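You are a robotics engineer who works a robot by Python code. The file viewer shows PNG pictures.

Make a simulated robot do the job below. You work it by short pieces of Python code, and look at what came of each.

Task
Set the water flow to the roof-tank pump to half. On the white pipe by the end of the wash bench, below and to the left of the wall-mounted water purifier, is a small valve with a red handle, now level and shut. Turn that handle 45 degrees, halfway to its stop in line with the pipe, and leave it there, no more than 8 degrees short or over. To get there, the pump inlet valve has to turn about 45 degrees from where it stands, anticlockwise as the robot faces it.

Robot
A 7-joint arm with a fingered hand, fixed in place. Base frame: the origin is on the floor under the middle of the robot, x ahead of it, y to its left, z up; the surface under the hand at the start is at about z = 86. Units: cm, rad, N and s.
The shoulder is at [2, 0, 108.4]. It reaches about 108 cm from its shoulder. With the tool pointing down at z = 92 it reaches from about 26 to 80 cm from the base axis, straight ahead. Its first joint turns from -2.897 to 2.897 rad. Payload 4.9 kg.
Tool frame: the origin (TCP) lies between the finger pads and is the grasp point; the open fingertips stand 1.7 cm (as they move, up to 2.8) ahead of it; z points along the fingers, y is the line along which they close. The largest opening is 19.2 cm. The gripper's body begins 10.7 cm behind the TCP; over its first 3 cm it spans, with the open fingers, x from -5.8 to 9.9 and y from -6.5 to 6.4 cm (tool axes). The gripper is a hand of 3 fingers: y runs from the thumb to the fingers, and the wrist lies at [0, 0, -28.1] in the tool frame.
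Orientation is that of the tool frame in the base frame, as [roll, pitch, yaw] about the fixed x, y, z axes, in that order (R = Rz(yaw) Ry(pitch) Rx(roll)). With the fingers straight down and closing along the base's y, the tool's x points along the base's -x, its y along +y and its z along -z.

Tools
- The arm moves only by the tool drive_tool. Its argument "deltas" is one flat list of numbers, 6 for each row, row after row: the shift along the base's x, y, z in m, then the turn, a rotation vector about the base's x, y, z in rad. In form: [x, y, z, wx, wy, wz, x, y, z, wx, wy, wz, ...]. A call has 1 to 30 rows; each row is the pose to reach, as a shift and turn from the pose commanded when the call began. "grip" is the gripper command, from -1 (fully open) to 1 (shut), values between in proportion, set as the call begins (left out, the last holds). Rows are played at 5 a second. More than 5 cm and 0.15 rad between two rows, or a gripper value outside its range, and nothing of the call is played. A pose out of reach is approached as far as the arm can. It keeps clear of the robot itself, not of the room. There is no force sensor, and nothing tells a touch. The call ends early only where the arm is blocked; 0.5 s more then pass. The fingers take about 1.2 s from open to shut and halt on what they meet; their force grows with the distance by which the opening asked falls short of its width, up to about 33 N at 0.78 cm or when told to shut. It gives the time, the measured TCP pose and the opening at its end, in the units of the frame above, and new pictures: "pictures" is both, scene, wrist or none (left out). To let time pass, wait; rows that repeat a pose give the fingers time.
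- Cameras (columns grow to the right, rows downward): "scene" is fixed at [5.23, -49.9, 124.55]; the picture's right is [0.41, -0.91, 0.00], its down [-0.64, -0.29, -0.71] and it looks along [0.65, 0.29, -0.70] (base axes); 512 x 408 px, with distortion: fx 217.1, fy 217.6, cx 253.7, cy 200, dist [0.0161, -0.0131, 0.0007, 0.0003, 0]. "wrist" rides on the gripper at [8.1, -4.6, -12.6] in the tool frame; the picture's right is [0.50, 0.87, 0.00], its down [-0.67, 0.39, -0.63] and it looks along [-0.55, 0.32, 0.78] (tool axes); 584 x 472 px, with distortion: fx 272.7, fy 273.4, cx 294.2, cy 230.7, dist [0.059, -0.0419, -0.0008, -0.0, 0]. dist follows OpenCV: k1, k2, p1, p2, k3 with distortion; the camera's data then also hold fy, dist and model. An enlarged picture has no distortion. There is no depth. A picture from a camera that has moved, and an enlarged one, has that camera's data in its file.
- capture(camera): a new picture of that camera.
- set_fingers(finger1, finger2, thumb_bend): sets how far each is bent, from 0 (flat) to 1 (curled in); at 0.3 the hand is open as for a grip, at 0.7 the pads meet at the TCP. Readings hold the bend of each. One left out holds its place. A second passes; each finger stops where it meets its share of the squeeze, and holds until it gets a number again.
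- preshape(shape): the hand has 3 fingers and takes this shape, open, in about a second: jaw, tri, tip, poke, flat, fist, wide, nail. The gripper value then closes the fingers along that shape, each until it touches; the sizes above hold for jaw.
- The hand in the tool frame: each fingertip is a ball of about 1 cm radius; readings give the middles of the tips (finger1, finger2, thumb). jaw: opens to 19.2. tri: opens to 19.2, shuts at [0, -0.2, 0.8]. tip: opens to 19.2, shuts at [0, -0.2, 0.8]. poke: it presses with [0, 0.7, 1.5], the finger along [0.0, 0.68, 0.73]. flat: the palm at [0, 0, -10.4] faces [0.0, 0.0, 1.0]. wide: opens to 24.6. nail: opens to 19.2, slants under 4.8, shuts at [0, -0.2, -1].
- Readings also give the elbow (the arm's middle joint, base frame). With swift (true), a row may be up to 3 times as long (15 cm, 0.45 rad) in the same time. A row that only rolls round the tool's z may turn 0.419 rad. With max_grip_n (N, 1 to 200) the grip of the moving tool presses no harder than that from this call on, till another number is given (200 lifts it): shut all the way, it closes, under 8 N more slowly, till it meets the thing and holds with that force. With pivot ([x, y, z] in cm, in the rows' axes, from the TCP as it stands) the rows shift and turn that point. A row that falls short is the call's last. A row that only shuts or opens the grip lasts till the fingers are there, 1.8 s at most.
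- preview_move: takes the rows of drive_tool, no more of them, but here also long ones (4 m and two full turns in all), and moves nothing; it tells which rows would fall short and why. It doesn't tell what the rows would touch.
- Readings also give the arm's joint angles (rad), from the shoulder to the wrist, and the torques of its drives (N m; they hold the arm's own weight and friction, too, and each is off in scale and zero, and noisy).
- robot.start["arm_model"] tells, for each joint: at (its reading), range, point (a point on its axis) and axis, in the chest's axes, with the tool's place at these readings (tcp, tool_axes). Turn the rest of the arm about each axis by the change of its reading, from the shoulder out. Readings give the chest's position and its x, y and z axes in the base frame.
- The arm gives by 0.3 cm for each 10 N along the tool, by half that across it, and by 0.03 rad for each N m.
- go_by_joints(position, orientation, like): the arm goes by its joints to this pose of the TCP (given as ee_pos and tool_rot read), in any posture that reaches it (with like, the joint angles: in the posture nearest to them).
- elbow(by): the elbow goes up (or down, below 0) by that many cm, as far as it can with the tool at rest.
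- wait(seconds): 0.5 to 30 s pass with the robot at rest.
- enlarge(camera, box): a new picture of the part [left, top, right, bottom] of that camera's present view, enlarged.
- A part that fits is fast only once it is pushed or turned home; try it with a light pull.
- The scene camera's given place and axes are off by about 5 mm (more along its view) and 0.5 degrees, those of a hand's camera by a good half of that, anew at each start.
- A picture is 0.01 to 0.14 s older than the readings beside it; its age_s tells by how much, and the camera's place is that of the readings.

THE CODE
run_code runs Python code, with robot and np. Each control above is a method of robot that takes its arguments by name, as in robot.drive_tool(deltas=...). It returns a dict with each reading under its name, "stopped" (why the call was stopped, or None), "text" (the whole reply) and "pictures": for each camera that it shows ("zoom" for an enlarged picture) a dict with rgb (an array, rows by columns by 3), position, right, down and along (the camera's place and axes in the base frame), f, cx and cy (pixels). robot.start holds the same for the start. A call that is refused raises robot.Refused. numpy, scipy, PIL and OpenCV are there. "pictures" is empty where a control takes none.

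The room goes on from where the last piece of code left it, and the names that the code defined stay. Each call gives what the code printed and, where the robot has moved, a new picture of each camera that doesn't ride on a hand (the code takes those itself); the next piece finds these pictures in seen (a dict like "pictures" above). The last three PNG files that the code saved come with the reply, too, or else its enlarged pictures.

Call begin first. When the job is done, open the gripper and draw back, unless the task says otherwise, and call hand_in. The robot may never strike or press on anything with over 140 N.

Request:
begin()

```text
The code runs in /workdir/runs/start0.
clock: 0.0
ee_pos: [54.51, -6.62, 97.1]
tool_rot: [-3.14, 0.0, -3.141]
opening: 19.18
shape: jaw
bend: [0.3, 0.3, 0.3]
fingertips: [[9.17, 5.3, 0.79], [-9.18, 5.26, 0.79], [0.02, -10.63, 0.81]]
joint angles: [-0.005, 0.169, 0.208, 1.682, 0.0, 1.082, -1.566]
joint torques: [-0.27, -21.59, -16.63, -10.82, -1.24, 0.05, 0.12]
elbow: [15.35, 0.24, 141.44]
chest position: [0.05, 0.13, 108.48]
chest axes: [[1.0, 0.0, -0.0001], [0.0, 1.0, 0.0], [0.0001, 0.0, 1.0]]
at 0 s; pictures: scene
```

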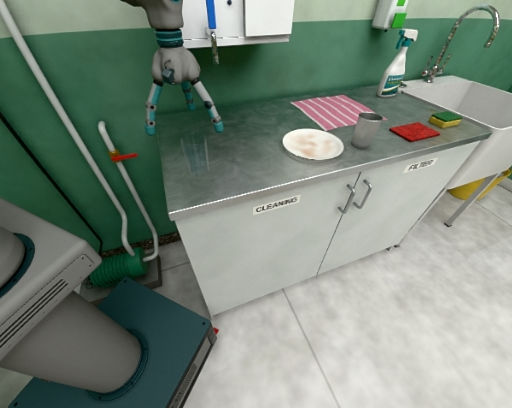

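```python
import numpy as np, json
from PIL import Image
print(robot.start.keys())
print(robot.start['arm_model'])
print(robot.start['text'])
r=robot.enlarge(camera='scene',box=[80,115,170,195])
z=r['pictures']['zoom']
print({k:v for k,v in z.items() if k!='rgb'}, z['rgb'].shape)
Image.fromarray(z['rgb']).save('z.png')
z0=z
r=robot.capture(camera='wrist')
w=r['pictures']['wrist']
print({k:v for k,v in w.items() if k!='rgb'})
Image.fromarray(w['rgb']).save('w.png')
r=robot.capture(camera='scene')
s=r['pictures']['scene']
print({k:v for k,v in s.items() if k!='rgb'})
Image.fromarray(s['rgb']).resize((1280,1020),Image.LANCZOS).save('s.png')
```

```text
dict_keys(['stopped', 'text', 'clock', 'ee_pos', 'tool_rot', 'opening', 'shape', 'bend', 'fingertips', 'joint angles', 'joint torques', 'elbow', 'chest position', 'chest axes', 'pictures', 'arm_model'])
{'at': [-0.00506, 0.1693, 0.20735, 1.6832, -0.00017, 1.08176, -1.56556], 'range': [[-2.86234, 2.86234], [-1.46608, 2.05949], [-0.45379, 1.65806], [0.03491, 2.56563], [-2.86234, 2.86234], [-2.00713, 2.00713], [-3.00197, 3.00197]], 'point': [[1.99, 0.0, -17.32], [1.99, 0.0, 0.02], [5.04, 0.01, 17.85], [15.37, 0.06, 33.22], [29.13, 0.13, 30.38], [54.46, -6.56, 16.93], [54.46, -6.56, 9.93]], 'axis': [[0.0001, 0.0, -1.0], [-0.0051, 1.0, 0.0], [-0.0051, 1.0, 0.0], [-0.0051, 1.0, 0.0], [0.8828, 0.0045, -0.4697], [-0.0051, 1.0, -0.0001], [0.0, -0.0001, -1.0]], 'slides': [False, False, False, False, False, False, False], 'tcp': [54.46, -6.56, -11.19], 'tool_axes': [[-1.0, 0.0, 0.0], [0.0, 1.0, -0.0001], [0.0, -0.0001, -1.0]]}
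clock: 0.0
ee_pos: [54.51, -6.62, 97.1]
tool_rot: [-3.14, 0.0, -3.141]
opening: 19.18
shape: jaw
bend: [0.3, 0.3, 0.3]
fingertips: [[9.17, 5.3, 0.79], [-9.18, 5.26, 0.79], [0.02, -10.63, 0.81]]
joint angles: [-0.005, 0.169, 0.208, 1.682, 0.0, 1.082, -1.566]
joint torques: [-0.27, -21.59, -16.63, -10.82, -1.24, 0.05, 0.12]
elbow: [15.35, 0.24, 141.44]
chest position: [0.05, 0.13, 108.48]
chest axes: [[1.0, 0.0, -0.0001], [0.0, 1.0, 0.0], [0.0001, 0.0, 1.0]]
{'position': array([  5.23, -49.9 , 124.55]), 'right': array([ 0.4119, -0.9112,  0.    ]), 'down': array([-0.6382, -0.2885, -0.7138]), 'along': array([ 0.6504,  0.294 , -0.7004]), 'f': 1116.9, 'cx': 915.8, 'cy': 435.3, 'age_s': 0.078} (410, 512, 3)
{'position': array([ 46.37, -11.28, 109.81]), 'right': array([-4.985e-01,  8.669e-01, -2.000e-04]), 'down': array([0.6731, 0.3872, 0.6301]), 'along': array([ 0.5462,  0.3141, -0.7765]), 'f': 272.7, 'cx': 294.2, 'cy': 230.7, 'fy': 273.4, 'dist': array([ 0.059 , -0.0419, -0.0008, -0.    ,  0.    ]), 'model': 'radial', 'age_s': 0.039}
{'position': array([  5.23, -49.9 , 124.55]), 'right': array([ 0.4119, -0.9112,  0.    ]), 'down': array([-0.6382, -0.2885, -0.7138]), 'along': array([ 0.6504,  0.294 , -0.7004]), 'f': 217.1, 'cx': 253.7, 'cy': 200.0, 'fy': 217.6, 'dist': array([ 0.0161, -0.0131,  0.0007,  0.0003,  0.    ]), 'model': 'radial', 'age_s': 0.078}
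at 0 s; pictures: z.png, w.png, s.png
```

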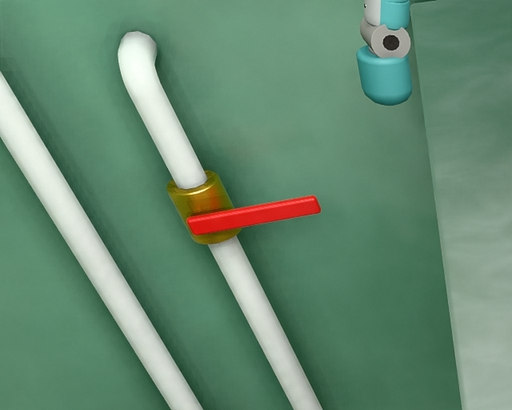

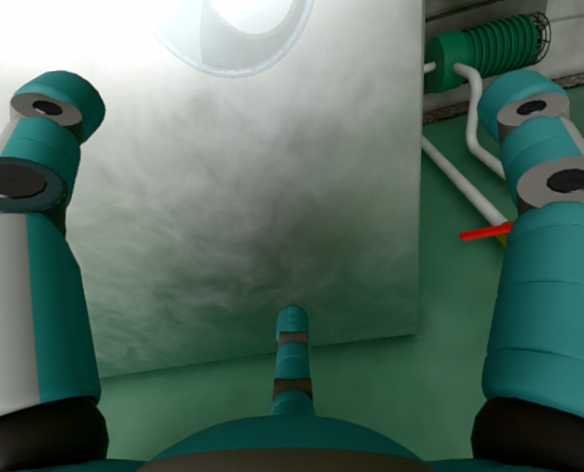

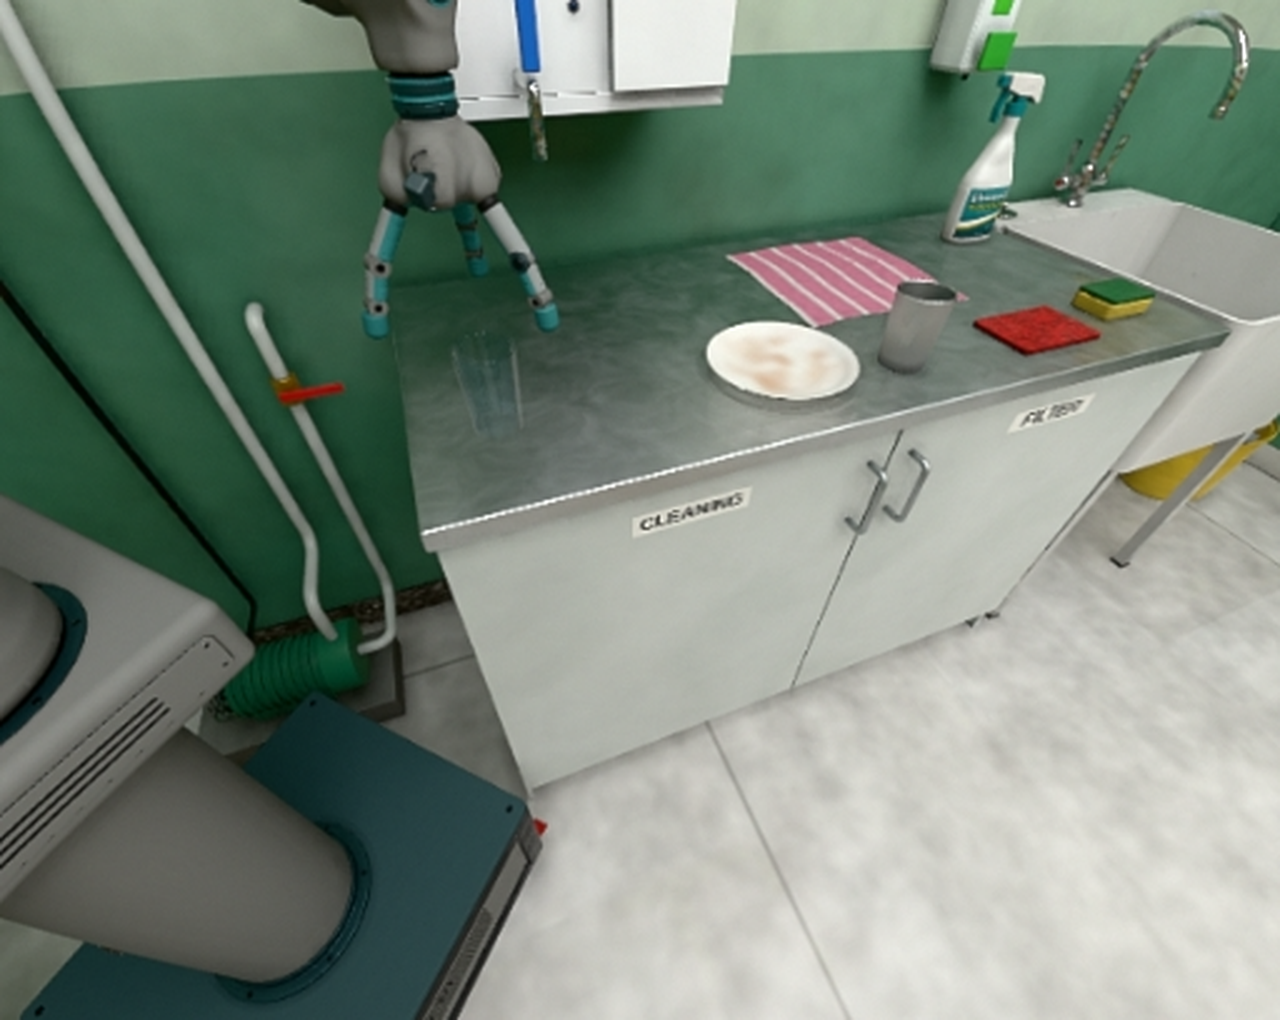

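```python
import cv2
from scipy.spatial.transform import Rotation as Rot
np.set_printoptions(precision=3,suppress=True)
def ray(c,u,v):
    K=np.array([[c['f'],0,c['cx']],[0,c.get('fy',c['f']),c['cy']],[0,0,1.]])
    d=np.array(c.get('dist',[0,0,0,0,0]),float)
    p=cv2.undistortPoints(np.array([[[u,v]]],float),K,d)[0,0]
    x=p[0]*np.array(c['right'])+p[1]*np.array(c['down'])+np.array(c['along'])
    return np.array(c['position'],float),x/np.linalg.norm(x)
def tri(*obs):
    A=np.zeros((3,3));b=np.zeros(3);rs=[ray(*o) for o in obs]
    for o,d in rs:
        M=np.eye(3)-np.outer(d,d);A+=M;b+=M@o
    p=np.linalg.solve(A,b)
    return p,[round(float(np.linalg.norm(np.cross(p-o,d))),2) for o,d in rs]
def onz(c,u,v,z):
    o,d=ray(c,u,v);return o+d*(z-o[2])/d[2]
def proj(c,P):
    P=np.atleast_2d(P)-c['position']
    Q=np.stack([P@c['right'],P@c['down'],P@c['along']],1)
    K=np.array([[c['f'],0,c['cx']],[0,c.get('fy',c['f']),c['cy']],[0,0,1.]])
    return cv2.projectPoints(Q,np.zeros(3),np.zeros(3),K,np.array(c.get('dist',[0,0,0,0,0]),float))[0][:,0]
s0=s;w0=w
print('tip',tri((z0,319,205),(w0,461,236)))
print('bench back-left',tri((s0,392/2.5,292/2.5),(w0,416,333)))
for n,p in dict(fl=(424,532),fr=(1228,328),bl=(392,292),b2=(720,248),glass=(497,432),plate=(783,370)).items():
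    print(n,onz(s0,p[0]/2.5,p[1]/2.5,86))
for p in [(416,333),(104,376),(423,5),(250,20)]:
    print(onz(w0,*p,86))
r=robot.enlarge(camera='scene',box=[130,80,250,200]);Image.fromarray(r['pictures']['zoom']['rgb']).save('z.png')
r=robot.enlarge(camera='wrist',box=[420,160,560,300]);Image.fromarray(r['pictures']['zoom']['rgb']).save('z2.png');zw0=r['pictures']['zoom']
```

```text
tip (array([59.487, 31.318, 71.142]), [0.05, 0.05])
bench back-left (array([74.973, 29.976, 82.663]), [0.37, 0.37])
fl [ 28.797 -17.21   86.   ]
fr [111.306 -99.68   86.   ]
bl [69.198 22.986 86.   ]
b2 [110.359 -20.366  86.   ]
glass [ 44.716 -14.562  86.   ]
plate [ 71.805 -41.639  86.   ]
[71.545 25.432 86.   ]
[112.23  -15.363  86.   ]
[42.143 -3.829 86.   ]
[ 48.611 -13.476  86.   ]
at 0 s; pictures: z.png, z2.png
```

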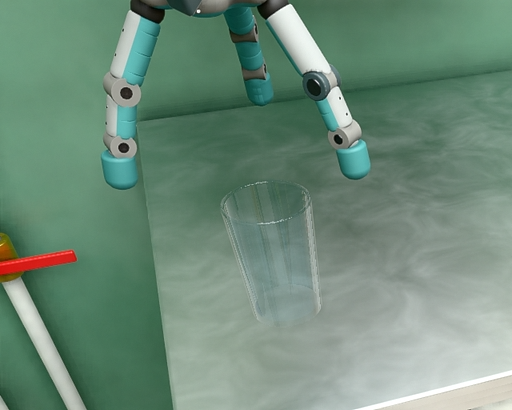

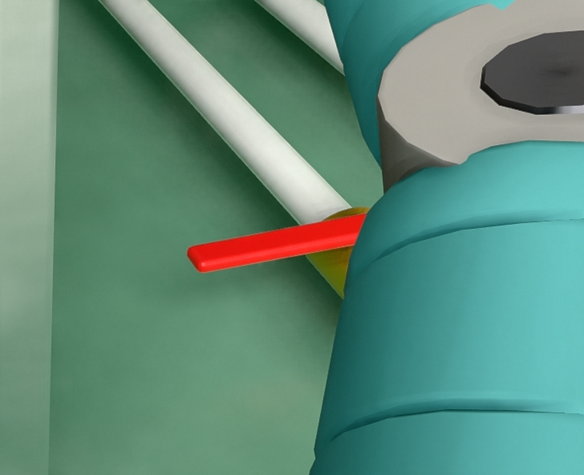

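```python
N=np.array([1,1,0])/2**.5; RT=np.array([1,-1,0])/2**.5; UP=np.array([0,0,1.])
def W(a,r,z): return a*N+r*RT+z*UP
def toW(p): p=np.array(p); return np.array([p@N,p@RT,p[2]])
cmdP=np.array([54.51,-6.62,97.1]); cmdR=Rot.from_euler('xyz',[-np.pi,0,-np.pi])
def rows_to(P,R,step=3.0,rstep=0.1,P0=None,R0=None):
    P0=cmdP if P0 is None else P0; R0=cmdR if R0 is None else R0
    dp=(np.array(P)-P0);dr=(R*R0.inv()).as_rotvec()
    n=int(max(1,np.ceil(np.linalg.norm(dp)/step),np.ceil(np.linalg.norm(dr)/rstep)))
    return [np.r_[dp*i/n/100,dr*i/n] for i in range(1,n+1)]
def show(r):
    print('stopped',r['stopped'],'pos',r['ee_pos'],'W',toW(r['ee_pos']),'rot',r['tool_rot'],'open',r['opening'])
    print('  q',r['joint angles'],'tau',r['joint torques'],'elbow',toW(r['elbow']))
def go(P,R=None,step=3.0,rstep=0.1,**kw):
    global cmdP,cmdR,last
    R=cmdR if R is None else R
    rows=rows_to(P,R,step,rstep)
    assert len(rows)<=30
    r=robot.drive_tool(deltas=[float(x) for x in np.concatenate(rows)],**kw)
    last=r
    if r['stopped']:
        cmdP=np.array(r['ee_pos']);cmdR=Rot.from_euler('xyz',r['tool_rot']);print(r['text'])
    else:
        cmdP=np.array(P,float);cmdR=R
    show(r);return r
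def snap(cam,name,box=None):
    r=robot.capture(camera=cam) if box is None else robot.enlarge(camera=cam,box=[int(b) for b in box])
    p=r['pictures'][cam if box is None else 'zoom']
    Image.fromarray(p['rgb']).save(name);return p
for p in [(460,118),(722,103),(540,158)]:
    o,d=ray(s0,p[0]/2.5,p[1]/2.5)
    print([toW(o+d*(a-o@N)/(d@N)) for a in (50,60,74)])
r=go(cmdP+[0,0,10])
w1=snap('wrist','w1.png')
r=go(W(35,14,107))
w2=snap('wrist','w2.png')
```

```text
[array([ 50.   ,  47.257, 111.336]), array([ 60.   ,  48.271, 109.716]), array([ 74.   ,  49.691, 107.448])]
[array([ 50.   ,  82.67 , 110.951]), array([ 60.   ,  88.025, 109.285]), array([ 74.   ,  95.521, 106.951])]
[array([ 50.   ,  56.521, 106.438]), array([ 60.   ,  58.671, 104.218]), array([ 74.  ,  61.68, 101.11])]
stopped None pos [54.41, -6.54, 107.04] W [ 33.849  43.098 107.04 ] rot [-3.14, 0.0, -3.141] open 19.18
  q [-0.005, 0.129, 0.126, 1.59, 0.0, 1.297, -1.566] tau [-0.29, -20.6, -16.59, -11.67, -1.32, 0.09, 0.06] elbow [  9.249   8.966 142.74 ]
stopped None pos [34.51, 14.86, 107.07] W [ 34.91   13.895 107.07 ] rot [-3.137, 0.004, 3.139] open 19.18
  q [-0.627, -0.37, 0.164, 2.077, -0.009, 1.271, -0.941] tau [0.42, -7.75, -12.49, -11.9, -1.35, 0.14, 0.09] elbow [ -4.943   0.375 143.7  ]
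at 4 s; pictures: scene, w1.png, w2.png
```

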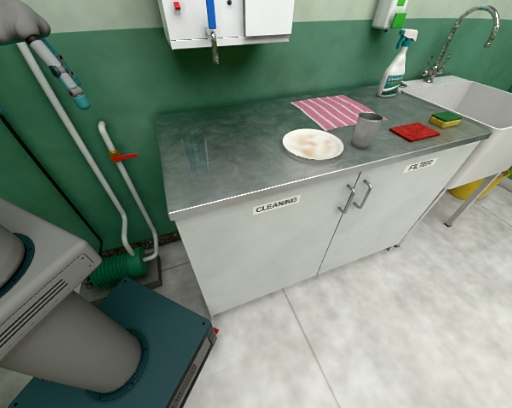

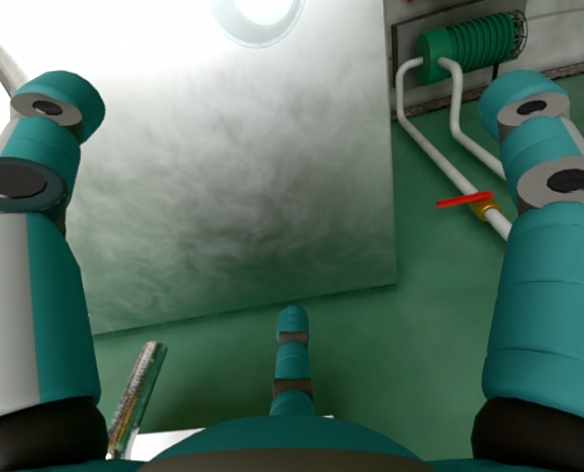

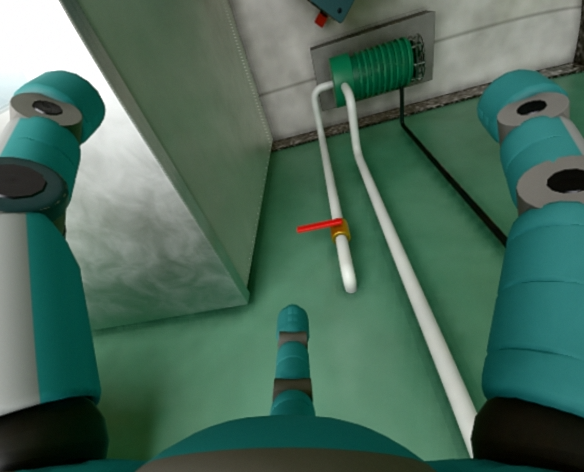

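```python
zw2=snap('wrist','zw2.png',[275,185,375,266])
zs2=snap('scene','zs2.png',[92,135,150,181])
```

```text
at 4 s; pictures: zw2.png, zs2.png
```

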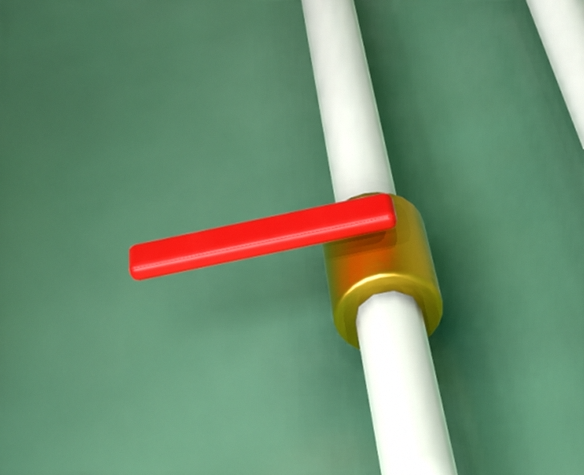

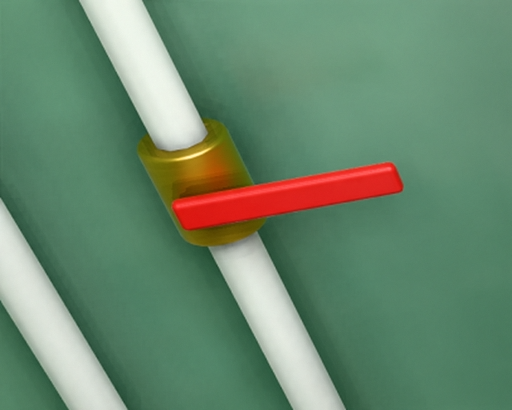

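```python
for n,a,b in [('tip',(131,262),(399,177)),('root',(394,210),(177,216)),('brasstop',(389,313),(178,135))]:
    p,e=tri((zw2,*a),(zs2,*b));print(n,p,toW(p),e)
for n,obs in [('bench corner',[(w2,249,303),(w1,397,285),(w0,416,333)]),('pipe end',[(w2,350,290),(z0,137,38)]),('tap',[(w1,155,345),(s0,540/2.5,158/2.5)])]:
    p,e=tri(*obs);print(n,p,toW(p),e)
def mkR(tilt,roll):
    # z to the wall, tilted down; roll 0: y up, x left
    z=N*np.cos(tilt)-UP*np.sin(tilt); y=UP*np.cos(tilt)+N*np.sin(tilt); x=np.cross(y,z)
    return Rot.from_matrix(np.stack([x,y,z],1))*Rot.from_rotvec([0,0,roll])
print(cmdR.as_matrix().T@np.stack([N,RT,UP],1))
for tilt in (0,0.35):
  for roll in (0,np.pi):
    R=mkR(tilt,roll)
    rows=[np.r_[(W(52,14,75)-cmdP)/100,(R*cmdR.inv()).as_rotvec()],np.r_[(W(64,16,71)-cmdP)/100,(R*cmdR.inv()).as_rotvec()]]
    r=robot.preview_move(deltas=[float(x) for x in np.concatenate(rows)]);print(tilt,roll,r['text'])
```

```text
tip [58.757 29.636 72.406] [62.503 20.591 72.406] [0.34, 0.34]
root [51.861 36.859 72.284] [62.735 10.608 72.284] [0.3, 0.3]
brasstop [54.311 37.941 75.064] [65.232 11.575 75.064] [0.26, 0.26]
bench corner [71.66  25.518 85.897] [68.715 32.627 85.897] [0.36, 0.34, 0.05]
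pipe end [57.279 40.514 85.595] [69.15  11.854 85.595] [0.36, 0.36]
tap [ 67.153 -10.246 109.139] [ 40.239  54.729 109.139] [0.61, 0.61]
[[-0.707 -0.707  0.   ]
 [ 0.707 -0.707 -0.   ]
 [-0.     0.    -1.   ]]
0 0 would fall short: row 1 (row 1: joint 3, 7 at its end (1 is at the shoulder); short by 2.1 cm and 0.105 rad; another posture of the arm reaches the last pose)
fingertips at the last pose, as now bent (base frame): [[50.7, 41.0, 76.4], [63.5, 28.1, 76.4], [57.1, 34.6, 60.5]]
0 3.141592653589793 would fall short: row 1, 2 (row 1: the arm would meet the robot's body; short by 11.9 cm and 0.855 rad; another posture of the arm reaches the last pose)
fingertips at the last pose, as now bent (base frame): [[63.5, 28.1, 65.8], [50.7, 41.0, 65.8], [57.1, 34.6, 81.7]]
0.35 0 every row is in reach
fingertips at the last pose, as now bent (base frame): [[51.9, 42.3, 75.8], [64.8, 29.4, 75.8], [54.5, 32.0, 60.8]]
0.35 3.141592653589793 would fall short: row 1, 2 (row 1: joint 5 at its end (1 is at the shoulder); short by 11.7 cm and 0.803 rad; another posture of the arm reaches the last pose)
fingertips at the last pose, as now bent (base frame): [[62.2, 26.8, 65.8], [49.3, 39.7, 65.8], [59.6, 37.1, 80.8]]
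at 4 s; pictures: scene
```

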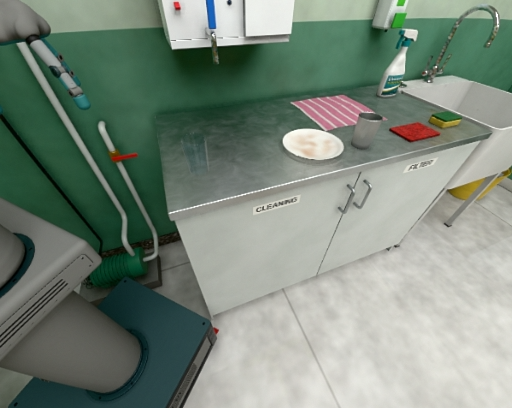

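```python
PIV=W(62.6,11.6,72.3)
def turn(P,R,ang,piv=None):
    piv=PIV if piv is None else piv
    Q=Rot.from_rotvec(-N*ang);return piv+Q.apply(P-piv),Q*R
def prev(poses):
    rows=[np.r_[(P-cmdP)/100,(R*cmdR.inv()).as_rotvec()] for P,R in poses]
    r=robot.preview_move(deltas=[float(x) for x in np.concatenate(rows)]);print(r['text']);return r
for tilt in (0,0.1,0.2,0.3):
    R=mkR(tilt,0);G=W(62.3,18.5,72.3)
    poses=[(W(45,14,95),mkR(0.8,0)),(W(52,14,80),mkR(0.4,0)),(W(56,18.5,73),R),(G,R),turn(G,R,0.4),turn(G,R,0.8),turn(G-7*N,R,0.8)]
    print(tilt);r=prev(poses)
print(r.keys())
for g in (0,0.3,0.5,0.7,0.85):
    r=robot.drive_tool(deltas=[0]*6,grip=g);print(g,r['opening'],r['bend'],r['fingertips'])
```

```text
0
would fall short: row 5, 6, 7 (row 5: joint 3, 7 at its end (1 is at the shoulder); short by 1.9 cm and 0.314 rad; another posture of the arm reaches the last pose)
fingertips at the last pose, as now bent (base frame): [[44.1, 35.3, 74.5], [53.0, 26.3, 87.5], [56.6, 22.8, 69.9]]
0.1
would fall short: row 5, 6, 7 (row 5: joint 3, 7 at its end (1 is at the shoulder); short by 1.8 cm and 0.279 rad; another posture of the arm reaches the last pose)
fingertips at the last pose, as now bent (base frame): [[44.5, 35.6, 74.4], [53.5, 26.7, 87.5], [55.9, 22.0, 69.9]]
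0.2
would fall short: row 5, 6, 7 (row 5: joint 3, 7 at its end (1 is at the shoulder); short by 1.7 cm and 0.279 rad; another posture of the arm reaches the last pose)
fingertips at the last pose, as now bent (base frame): [[44.9, 35.9, 74.3], [53.9, 26.9, 87.4], [55.1, 21.3, 70.0]]
0.3
would fall short: row 5, 6, 7 (row 5: joint 3, 7 at its end (1 is at the shoulder); short by 1.6 cm and 0.244 rad; another posture of the arm reaches the last pose)
fingertips at the last pose, as now bent (base frame): [[45.4, 36.1, 74.2], [54.3, 27.2, 87.2], [54.2, 20.6, 70.1]]
dict_keys(['stopped', 'text', 'would fall short', 'fingertips at the last pose, as now bent (base frame)', 'pictures'])
0 8.82 [0.53, 0.53, 0.51] [[4.43, 2.52, 0.76], [-4.36, 2.64, 0.7], [-0.06, -5.49, 0.72]]
0.3 6.65 [0.57, 0.57, 0.56] [[3.66, 2.07, 0.7], [-3.65, 2.18, 0.73], [-0.09, -4.19, 0.67]]
0.5 4.57 [0.66, 0.66, 0.61] [[1.99, 1.16, 0.42], [-1.93, 1.22, 0.41], [0.03, -2.7, 0.52]]
0.7 2.74 [0.65, 0.65, 0.64] [[1.99, 1.2, 0.67], [-2.01, 1.2, 0.7], [0.0, -2.43, 0.8]]
0.85 1.35 [0.68, 0.68, 0.67] [[1.18, 0.68, 0.65], [-1.29, 0.71, 0.73], [-0.02, -1.64, 0.8]]
at 11 s; pictures: scene
```

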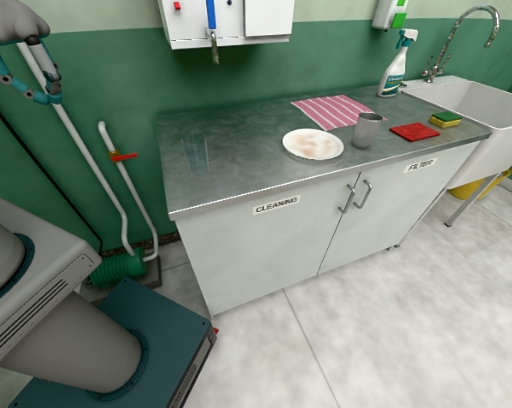

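```python
from scipy.optimize import least_squares
am=robot.start['arm_model'];q0=np.array(am['at']);rng=np.array(am['range'])
CH=np.array(robot.start['chest position'])
def fk(q,pts=False):
    R=Rot.identity();t=np.zeros(3);J=[]
    for i in range(7):
        p=np.array(am['point'][i]);ax=np.array(am['axis'][i]);ax=ax/np.linalg.norm(ax)
        J.append(R.apply(p)+t+CH)
        Q=Rot.from_rotvec(ax*(q[i]-q0[i]))
        t=t+R.apply(p-Q.apply(p));R=R*Q
    P=R.apply(am['tcp'])+t+CH;Rt=R*Rot.from_matrix(np.array(am['tool_axes']).T)
    return (P,Rt,np.array(J)) if pts else (P,Rt)
def ik(P,R,seed,w=0.02):
    seed=np.array(seed,float)
    def f(q):
        p,r=fk(q);return np.r_[p-P,30*(r*R.inv()).as_rotvec(),w*(q-seed)]
    s=least_squares(f,np.clip(seed,rng[:,0]+.01,rng[:,1]-.01),bounds=(rng[:,0],rng[:,1]));return s.x,np.linalg.norm(s.fun[:6])
qn=np.array(r['joint angles']);print(fk(qn)[0],r['ee_pos'])
for tilt in (0,0.15):
    R=mkR(tilt,0);G=W(62.3,18.5,72.3);q=[-0.5,0.2,0.6,1.9,0,-1,0]
    for P,RR in [(W(50,14,88),R),(W(52,17,76),R),(G,R),turn(G,R,0.4),turn(G,R,0.8),turn(G-7*N,R,0.8)]:
        q,e=ik(P,RR,q);print(tilt,q,round(e,3),[toW(j) for j in fk(q,True)[2][[3,5]]])
```

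```text
[ 34.57   15.016 107.19 ] [34.51, 14.87, 107.05]
0 [-0.506  0.198  0.924  2.123 -0.28  -1.671 -0.028] 0.0 [array([ 22.285,   7.3  , 130.508]), array([21.88 , 14.001, 87.998])]
0 [-0.409  0.622  0.986  1.733 -0.384 -1.756 -0.074] 0.0 [array([ 28.009,  11.835, 118.585]), array([23.88 , 17.001, 75.998])]
0 [-0.479  0.832  0.864  1.459 -0.306 -1.583 -0.004] 0.0 [array([ 30.924,  10.652, 114.503]), array([34.18 , 18.501, 72.298])]
0 [-0.494  0.738  0.879  1.524 -0.291 -1.57  -0.399] 0.0 [array([ 30.326,   9.983, 117.107]), array([34.18 , 17.957, 74.985])]
0 [-0.538  0.656  0.891  1.583 -0.247 -1.56  -0.797] 0.0 [array([ 29.859,   8.5  , 119.31 ]), array([34.18 , 16.409, 77.248])]
0 [-0.475  0.592  0.965  1.709 -0.313 -1.689 -0.838] 0.0 [array([ 28.418,   9.993, 119.806]), array([27.18 , 16.409, 77.248])]
0.15 [-0.511  0.095  0.818  2.251 -0.274 -1.442 -0.006] 0.0 [array([ 19.283,   6.359, 134.448]), array([22.195, 14.001, 92.2  ])]
0.15 [-0.414  0.514  0.92   1.872 -0.367 -1.574 -0.059] 0.0 [array([ 27.026,  11.272, 122.811]), array([24.195, 17.001, 80.2  ])]
0.15 [-0.482  0.726  0.817  1.59  -0.304 -1.413  0.003] 0.0 [array([ 30.36 ,  10.387, 118.577]), array([34.495, 18.501, 76.5  ])]
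0.15 [-0.546  0.647  0.823  1.647 -0.182 -1.408 -0.399] 0.0 [array([ 29.994,   8.315, 120.839]), array([34.495, 16.32 , 78.856])]
0.15 [-0.631  0.6    0.826  1.681 -0.047 -1.432 -0.804] 0.0 [array([ 29.875,   5.778, 122.133]), array([34.495, 13.395, 80.176])]
0.15 [-0.591  0.538  0.898  1.812 -0.086 -1.572 -0.815] 0.0 [array([ 28.739,   6.714, 122.551]), array([27.495, 13.395, 80.176])]
at 11 s; pictures: none, as the robot has not moved
```

```python
R0=mkR(0,0)
Pt=W(48,13,90)
qt,e=ik(Pt,R0,[-0.5,0.2,0.9,2.1,-0.28,-1.6,0]);print(qt,e)
for t in np.linspace(0,1,11):
    P,R,J=fk(qn+(qt-qn)*t,True);print(round(t,1),toW(P),'wrist',toW(J[5]),'el',toW(J[3]))
```

```text
[-0.528  0.113  0.911  2.225 -0.259 -1.675 -0.027] 3.261118339080927e-06
0.0 [ 35.063  13.827 107.19 ] wrist [ 35.045  13.827 135.31 ] el [ -4.717   0.319 143.897]
0.1 [ 40.732  15.764 102.217] wrist [ 36.493  14.41  129.983] el [ -1.663   0.795 144.029]
0.2 [45.593 17.366 97.86 ] wrist [ 37.208  14.882 124.586] el [  1.357   1.323 143.845]
0.3 [49.574 18.473 94.178] wrist [ 37.194  15.224 119.217] el [  4.309   1.896 143.349]
0.4 [52.601 18.989 91.217] wrist [ 36.473  15.418 113.974] el [  7.158   2.505 142.552]
0.5 [54.606 18.888 89.014] wrist [ 35.076  15.45  108.951] el [  9.871   3.14  141.468]
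0.6 [55.53  18.222 87.599] wrist [ 33.049  15.312 104.238] el [ 12.418   3.791 140.116]
0.7 [55.332 17.111 86.996] wrist [30.446 14.996 99.916] el [ 14.771   4.447 138.516]
0.8 [53.996 15.731 87.211] wrist [27.333 14.503 96.061] el [ 16.907   5.097 136.695]
0.9 [51.537 14.29  88.23 ] wrist [23.784 13.835 92.736] el [ 18.803   5.729 134.678]
1.0 [48. 13. 90.] wrist [19.88  13.001 89.998] el [ 20.442   6.331 132.497]
at 11 s; pictures: none, as the robot has not moved
```

```python
r=robot.go_by_joints(position=[float(x) for x in Pt],orientation=[float(x) for x in R0.as_euler('xyz')],like=[float(x) for x in qt])
print(r['text']);cmdP=Pt.copy();cmdR=R0;show(r)
w3=snap('wrist','w3.png')
```

```text
Traceback (most recent call last):
  File "code9", line 1, in <module>
    r=robot.go_by_joints(position=[float(x) for x in Pt],orientation=[float(x) for x in R0.as_euler('xyz')],like=[float(x) for x in qt])
Refused: it found no way there; nothing moved
at 11 s; pictures: scene
```

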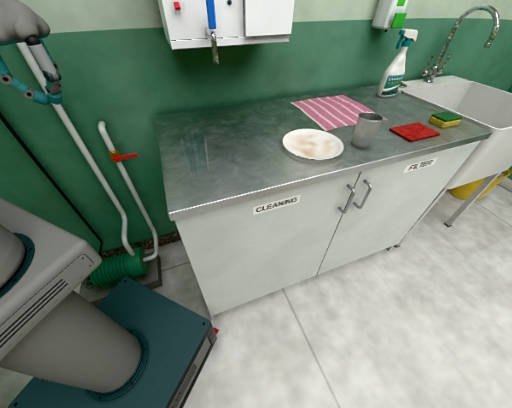

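```python
R1=mkR(0.45,0);Pt=W(54,13,86)
qt,e=ik(Pt,R1,[-0.5,0.1,0.7,2.1,-0.2,-1.0,0]);print(qt,e)
ok=True
for t in np.linspace(0,1,6):
    P,R,J=fk(qn+(qt-qn)*t,True);print(round(t,1),toW(P),'wrist',toW(J[5]),'el',toW(J[3]))
    ok&=toW(P)[0]<57.5 and toW(P)[1]<21
if ok:
    r=robot.go_by_joints(position=[float(x) for x in Pt],orientation=[float(x) for x in R1.as_euler('xyz')],like=[float(x) for x in qt])
    print(r['text']);cmdP=Pt.copy();cmdR=R1;show(r)
    w3=snap('wrist','w3.png')
```

```text
[-0.608  0.002  0.676  2.246 -0.203 -0.907  0.049] 5.610683871130611e-06
0.0 [ 35.063  13.827 107.19 ] wrist [ 35.045  13.827 135.31 ] el [ -4.717   0.319 143.897]
0.2 [42.989 16.108 99.789] wrist [ 36.922  14.228 127.182] el [ -0.261   1.053 144.013]
0.4 [49.06  17.286 93.793] wrist [ 37.124  14.341 119.083] el [  4.115   1.797 143.469]
0.6 [53.048 17.055 89.396] wrist [ 35.718  14.165 111.352] el [  8.307   2.532 142.288]
0.8 [54.738 15.48  86.756] wrist [ 32.839  13.711 104.307] el [ 12.218   3.24  140.516]
1.0 [54. 13. 86.] wrist [28.679 13.001 98.229] el [ 15.759   3.902 138.209]
clock: 15.3
ee_pos: [47.41, 29.08, 85.93]
tool_rot: [2.022, 0.0, 2.359]
opening: 1.41
shape: jaw
bend: [0.67, 0.67, 0.67]
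fingertips: [[1.54, 0.74, 0.84], [-1.52, 0.84, 0.79], [-0.03, -1.76, 0.76]]
joint angles: [-0.609, -0.017, 0.695, 2.234, -0.206, -0.894, 0.051]
joint torques: [-0.26, -15.51, -13.49, -4.79, -0.07, -1.28, 0.1]
elbow: [13.23, 8.06, 138.19]
chest position: [0.04, 0.14, 108.48]
chest axes: [[1.0, 0.0, 0.0], [0.0, 1.0, -0.0001], [0.0, 0.0001, 1.0]]
stopped None pos [47.41, 29.08, 85.93] W [54.087 12.961 85.93 ] rot [2.022, 0.0, 2.359] open 1.41
  q [-0.609, -0.017, 0.695, 2.234, -0.206, -0.894, 0.051] tau [-0.26, -15.51, -13.49, -4.79, -0.07, -1.28, 0.1] elbow [ 15.054   3.656 138.19 ]
at 15 s; pictures: scene, w3.png
```

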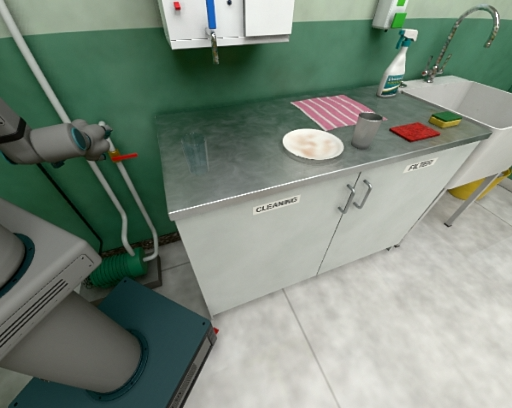

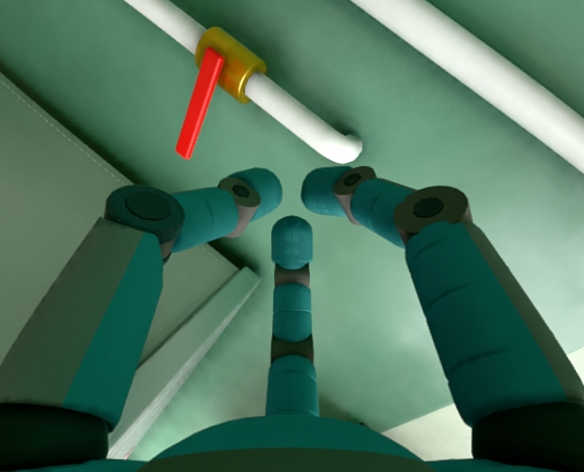

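```python
zw3=snap('wrist','zw3.png',[130,10,330,172])
G=W(62.0,18.5,72.3)
prev([(W(55,17,74),R0),(G,R0),turn(G,R0,0.4),turn(G,R0,0.85),turn(G-7*N,R0,0.85)])
r=go(W(55,17,77),R0,step=2,rstep=0.06,grip=0.5)
w4=snap('wrist','w4.png')
```

```text
every row is in reach
fingertips at the last pose, as now bent (base frame): [[49.8, 29.2, 76.9], [51.2, 27.8, 79.1], [51.8, 27.1, 76.4]]
stopped None pos [50.78, 26.89, 76.91] W [54.921 16.893 76.91 ] rot [1.57, -0.004, 2.362] open 4.66
  q [-0.45, 0.562, 1.021, 1.672, -0.342, -1.677, -0.035] tau [-0.01, -21.42, -11.36, -0.9, 0.28, -1.31, 0.1] elbow [ 27.457  10.543 119.44 ]
at 17 s; pictures: scene, zw3.png, w4.png
```

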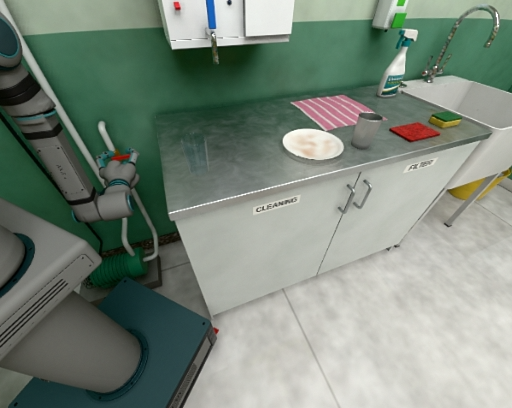

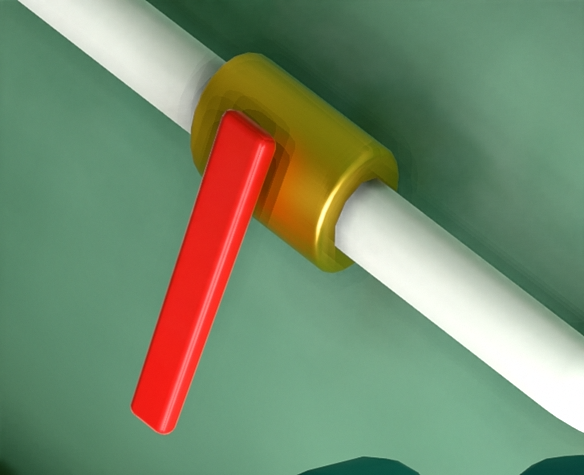

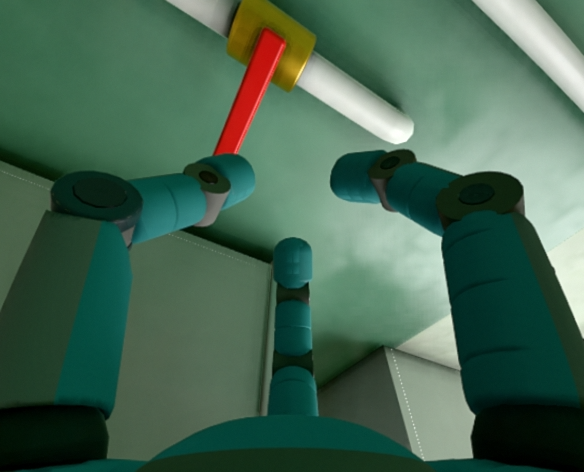

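```python
r=go(W(55,20,72.3),R0,step=2,grip=0.4)
w5=snap('wrist','w5.png')
def around(c,P,m=25):
    uv=proj(c,P);lo=uv.min(0)-m;hi=uv.max(0)+m;ce=(lo+hi)/2;h=max((hi-lo)[1],(hi-lo)[0]*472/584)/2;wd=h*584/472
    ce=np.clip(ce,[wd,h],[584-wd,472-h])
    return [ce[0]-wd,ce[1]-h,ce[0]+wd,ce[1]+h]
HP=np.array([W(62.6,10.6,72.3),W(62.6,20.6,72.3)])
zw5=snap('wrist','zw5.png',around(w5,HP))
r=go(W(55,17,71.5),R0,step=2)
w6=snap('wrist','w6.png')
zw6=snap('wrist','zw6.png',around(w6,HP))
```

```text
stopped None pos [52.96, 24.69, 72.25] W [54.907 19.99  72.25 ] rot [1.57, -0.004, 2.36] open 5.82
  q [-0.347, 0.724, 1.025, 1.511, -0.445, -1.679, -0.049] tau [-0.6, -22.23, -10.96, -0.78, 0.16, -1.39, 0.1] elbow [ 27.874  13.534 114.48 ]
stopped None pos [50.93, 26.89, 71.41] W [55.027 16.999 71.41 ] rot [1.573, -0.002, 2.357] open 5.82
  q [-0.452, 0.74, 1.038, 1.508, -0.339, -1.705, -0.045] tau [0.39, -21.28, -10.43, -0.69, 0.09, -1.45, 0.16] elbow [ 28.97   10.812 114.02 ]
at 19 s; pictures: scene, zw5.png, w6.png, zw6.png
```

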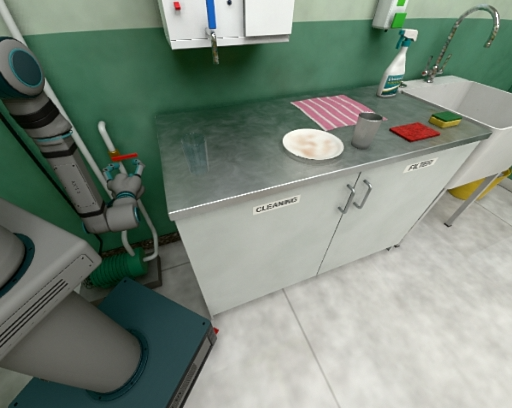

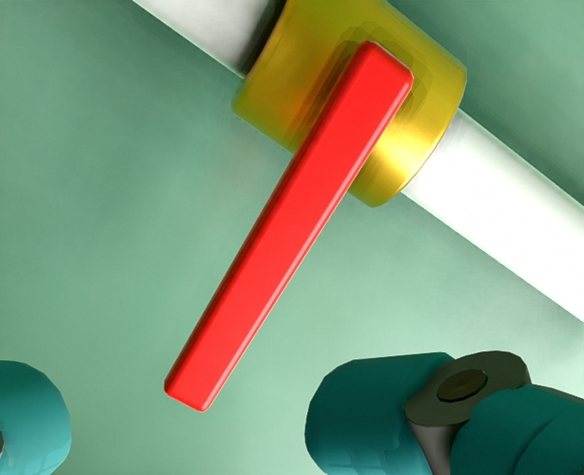

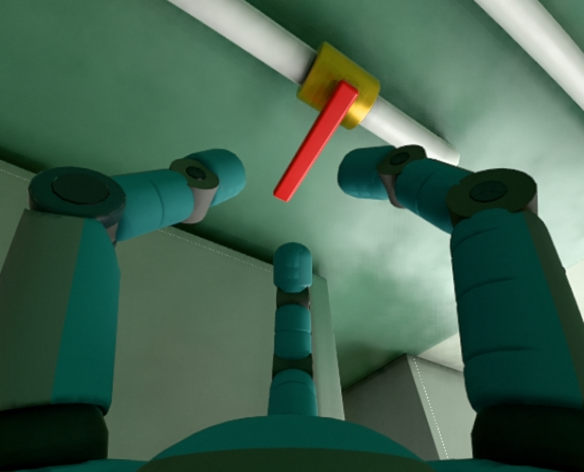

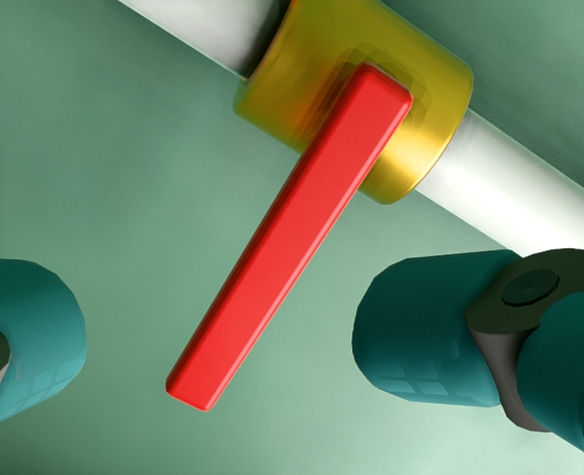

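```python
def redpts(c):
    im=c['rgb'].astype(int);m=((im[...,0]>110)&(im[...,1]<0.42*im[...,0])&(im[...,2]<0.45*im[...,0])&(im[...,1]-im[...,2]<22)).astype(np.uint8)
    m=cv2.morphologyEx(m,cv2.MORPH_OPEN,np.ones((3,3),np.uint8))
    m=cv2.morphologyEx(m,cv2.MORPH_CLOSE,np.ones((7,7),np.uint8))
    cs,_=cv2.findContours(m,cv2.RETR_EXTERNAL,cv2.CHAIN_APPROX_NONE)
    return max(cs,key=cv2.contourArea)[:,0].astype(float)
def boxpts(p):
    a,r_,z,L,Wd,T,ang,yaw=p   # (a,r,z): a point 1 cm from the root end
    n=Rot.from_rotvec(UP*yaw).apply(N);rt=np.cross(n,UP)
    e=rt*np.cos(ang)+UP*np.sin(ang);u=-rt*np.sin(ang)+UP*np.cos(ang)
    c=W(a,r_,z);b=0.08;out=[]
    for sx,x in ((-1,-1),(1,L-1)):
        for sy in(-1,1):
            for sz in(-1,1):
                for k in range(3):
                    bb=np.full(3,b);bb[k]=0
                    out.append(c+e*(x-sx*bb[0])+u*sy*(Wd/2-bb[1])+n*sz*(T/2-bb[2]))
    return np.array(out)
def prep(c):
    pts=redpts(c);d=np.linalg.svd(pts-pts.mean(0),full_matrices=False)[2][0];t0=np.arctan2(d[1],d[0])
    th=t0+np.radians(np.r_[np.arange(0,360,15),85,95,265,275]);D=np.stack([np.cos(th),np.sin(th)])
    return c,D,(pts@D).max(0)+0.5
def res(p,V):
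    B=boxpts(p);return np.concatenate([((proj(c,B)@D).max(0)-h)/c['f']*np.linalg.norm(B.mean(0)-c['position']) for c,D,h in V])
p0=[62.6,11.6,72.3,10,1.4,0.6,0,0]
for name,vs in dict(wrist=[zw2,zw3,zw5,zw6],close=[zw3,zw5,zw6],all=[zw2,zw3,zw5,zw6,zs2]).items():
    V=[prep(c) for c in vs];s_=least_squares(res,p0,args=(V,));print(name,s_.x,np.degrees(s_.x[6:]),np.sqrt((s_.fun**2).mean()))
    if name=='wrist':pf=s_.x
for c in [zw2,zw3,zw5,zw6,zs2]:
    V=[prep(c)];s_=least_squares(lambda x:res([pf[0],x[0],x[1],*pf[3:6],x[2],0],V),[11.6,72.3,0]);print(s_.x[:2],np.degrees(s_.x[2]),np.sqrt((s_.fun**2).mean()))
```

```text
wrist [62.684 11.677 72.115 10.11   1.359  0.607 -0.     0.025] [-0.006  1.444] 0.16023124846297523
close [62.466 11.629 72.1    9.937  1.323  0.653 -0.     0.015] [-0.01   0.869] 0.09266594534839809
all [62.654 11.629 72.15   9.906  1.368  0.629  0.003  0.002] [0.145 0.107] 0.19400707098629236
[11.859 72.511] 0.2984836202599491 0.06815605377281352
[11.652 71.974] 0.34541463302042796 0.04347923832922634
[11.498 72.072] -0.1849849473683093 0.05864792937507653
[11.721 72.239] -0.25321220010630446 0.0748495505795032
[11.268 72.111] 0.2135369346697756 0.12544030937693293
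at 19 s; pictures: none, as the robot has not moved
```

```python
PIV=W(62.55,11.6,72.15)
print(last['fingertips'])
r=go(W(58,17.8,72.75),R0,step=1.5)
r=go(W(61.95,17.8,72.75),R0,step=0.8)
def tipsW(r):
    R=Rot.from_euler('xyz',r['tool_rot']);return np.array([toW(R.apply(t)+r['ee_pos']) for t in r['fingertips']])
print(tipsW(r))
w7=snap('wrist','w7.png')
zs7=snap('scene','zs7.png',[92,130,162,186])
```

```text
[[3.31, 1.89, 0.89], [-3.37, 1.88, 0.84], [-0.01, -3.87, 0.7]]
stopped None pos [53.64, 28.37, 72.67] W [57.99  17.869 72.67 ] rot [1.572, -0.003, 2.359] open 5.82
  q [-0.459, 0.724, 1.002, 1.491, -0.33, -1.639, -0.021] tau [-0.31, -22.89, -11.18, -1.34, 0.23, -1.38, 0.14] elbow [ 29.345  10.776 115.1  ]
stopped None pos [56.53, 31.21, 72.8] W [62.042 17.904 72.8  ] rot [1.572, -0.003, 2.359] open 5.82
  q [-0.496, 0.759, 0.956, 1.422, -0.291, -1.566, 0.003] tau [-0.09, -23.51, -12.43, -2.62, 0.11, -1.32, 0.09] elbow [ 29.911   9.885 114.93 ]
[[62.925 14.597 74.699]
 [62.893 21.277 74.669]
 [62.737 17.9   68.929]]
at 21 s; pictures: scene, w7.png, zs7.png
```

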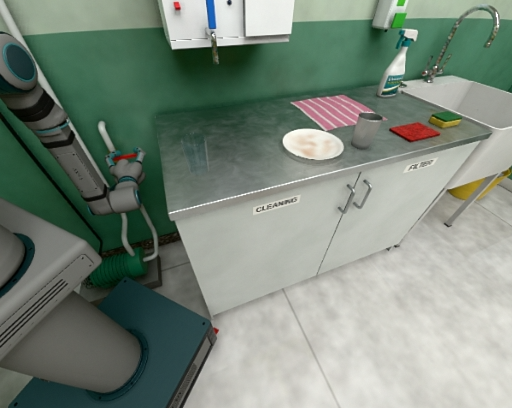

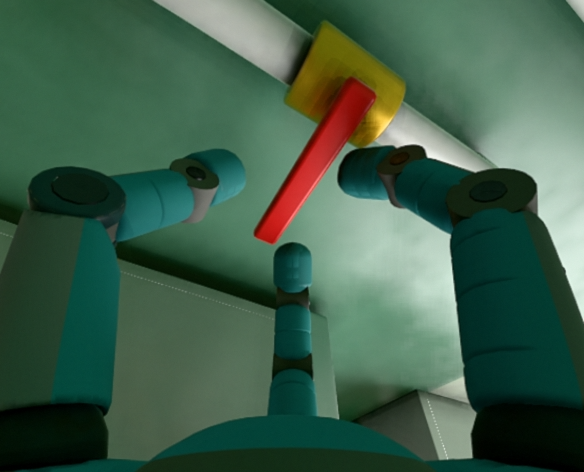

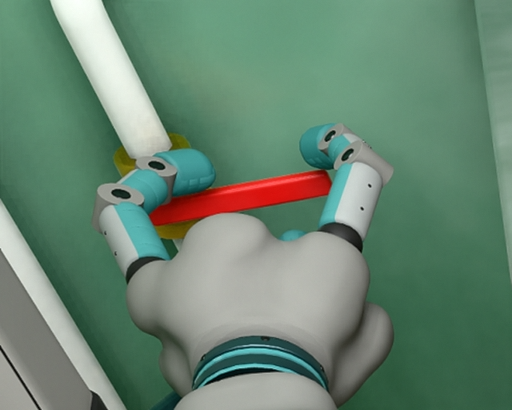

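```python
zw7=snap('wrist','zw7.png',around(w7,HP))
for vs in ([zw3,zw5,zw6,zw7],[zw2,zw3,zw5,zw6,zw7]):
    V=[prep(c) for c in vs];s_=least_squares(res,p0,args=(V,));print(s_.x,np.degrees(s_.x[6:]),np.sqrt((s_.fun**2).mean()))
r=go(W(61.8,17.7,72.7),R0)
r=robot.drive_tool(deltas=[0]*6*3,grip=1,max_grip_n=15);show(r);print(tipsW(r),r['bend'])
w8=snap('wrist','w8.png')
zs8=snap('scene','zs8.png',[92,130,162,186])
```

```text
[62.411 11.622 72.129  9.938  1.289  0.673 -0.001  0.015] [-0.043  0.87 ] 0.09488316772572922
[62.625 11.662 72.159 10.118  1.324  0.632 -0.     0.025] [-0.005  1.437] 0.15625070211745545
stopped None pos [56.38, 31.04, 72.77] W [61.815 17.918 72.77 ] rot [1.575, -0.004, 2.36] open 5.82
  q [-0.496, 0.757, 0.96, 1.426, -0.291, -1.569, 0.002] tau [-0.38, -24.28, -12.08, -2.43, 0.13, -1.51, 0.14] elbow [ 29.911   9.885 114.93 ]
stopped None pos [56.4, 31.14, 72.96] W [61.9   17.862 72.96 ] rot [1.567, 0.0, 2.359] open 1.55
  q [-0.496, 0.756, 0.96, 1.426, -0.291, -1.573, 0.002] tau [-1.02, -20.75, -10.04, -0.56, -0.56, -0.07, 0.2] elbow [ 29.691  10.076 115.03 ]
[[62.771 16.229 74.143]
 [63.06  19.088 74.014]
 [62.738 17.929 70.873]] [0.66, 0.66, 0.65]
at 24 s; pictures: scene, zw7.png, w8.png, zs8.png
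```

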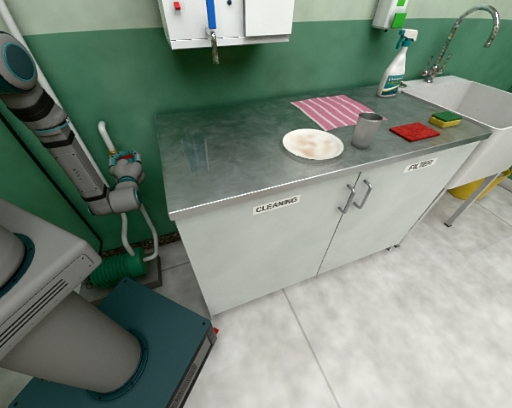

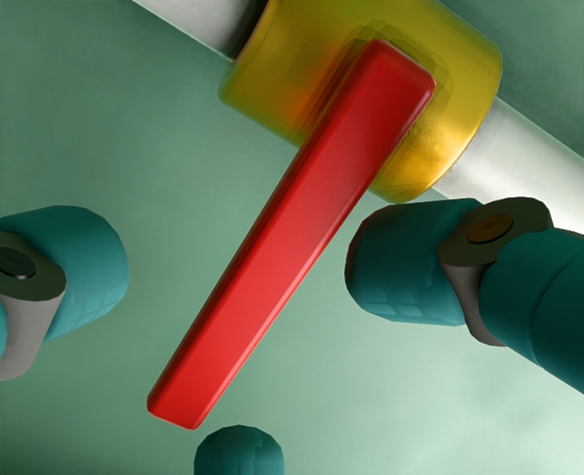

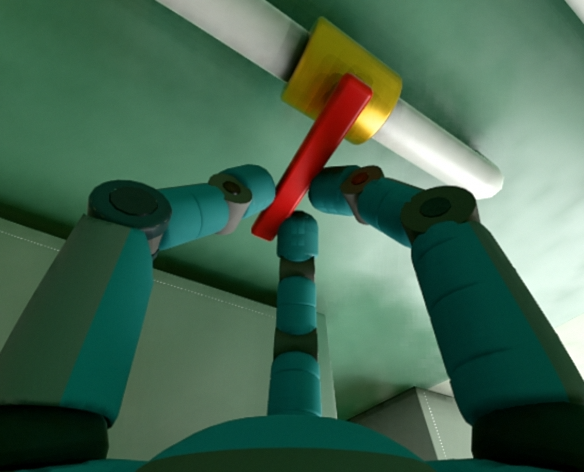

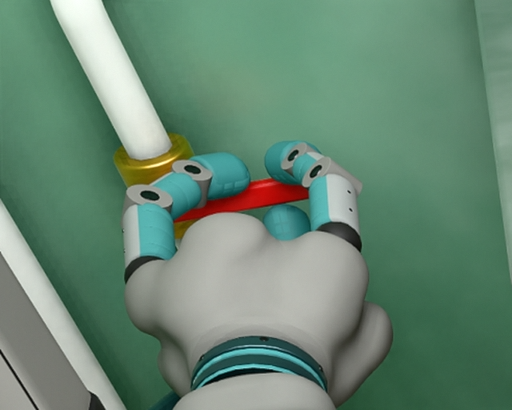

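```python
PIV=W(62.55,11.62,72.22)
GP=cmdP.copy();GR=cmdR;cur=0.0
def arc(to,stepdeg=2.5):
    global cur,cmdP,cmdR,last
    n=int(np.ceil(abs(to-cur)/stepdeg));rows=[]
    for a in np.linspace(cur,to,n+1)[1:]:
        P,R=turn(GP,GR,np.radians(a));rows.append(np.r_[(P-cmdP)/100,(R*cmdR.inv()).as_rotvec()])
    r=robot.drive_tool(deltas=[float(x) for x in np.concatenate(rows)]);last=r
    if r['stopped']: print(r['text'])
    cmdP,cmdR,cur=P,R,to
    show(r);print('cmd',toW(P),'rot err',(Rot.from_euler('xyz',r['tool_rot'])*R.inv()).as_rotvec());print(tipsW(r));return r
def hp(a): return np.array([turn(p,R0,np.radians(a))[0] for p in HP])
def angle(c,a0,pf_=[62.5,11.62,72.15,9.95,1.33,0.65]):
    V=[prep(c)];s_=least_squares(lambda x:res([pf_[0],x[0],x[1],*pf_[3:6],x[2],0],V),[11.6,72.2,np.radians(a0)],loss='soft_l1',f_scale=0.05)
    print('pivot',s_.x[:2],'angle',np.degrees(s_.x[2]),'rms',np.sqrt((s_.fun**2).mean()));return np.degrees(s_.x[2])
zw8=snap('wrist','zw8.png',around(w8,HP));angle(zw8,0)
r=arc(15)
w9=snap('wrist','w9.png');zw9=snap('wrist','zw9.png',around(w9,hp(15)));angle(zw9,15)
zs9=snap('scene','zs9.png',[92,125,162,181])
```

```text
pivot [11.635 72.15 ] angle 0.1321280380577869 rms 0.04989228253366524
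stopped None pos [56.14, 31.36, 74.24] W [61.872 17.522 74.24 ] rot [1.571, 0.26, 2.359] open 1.59
  q [-0.506, 0.707, 0.972, 1.456, -0.281, -1.564, -0.258] tau [-1.61, -25.53, -13.46, -3.52, -0.96, -2.19, 0.1] elbow [ 29.394   9.808 116.25 ]
cmd [61.8   17.369 74.257] rot err [0.001 0.001 0.003]
[[62.189 16.633 74.738]
 [62.513 17.981 75.035]
 [62.653 18.064 72.077]]
pivot [11.73  72.053] angle 8.608606298677646 rms 0.07862169902098898
at 26 s; pictures: scene, w9.png, zw9.png, zs9.png
```

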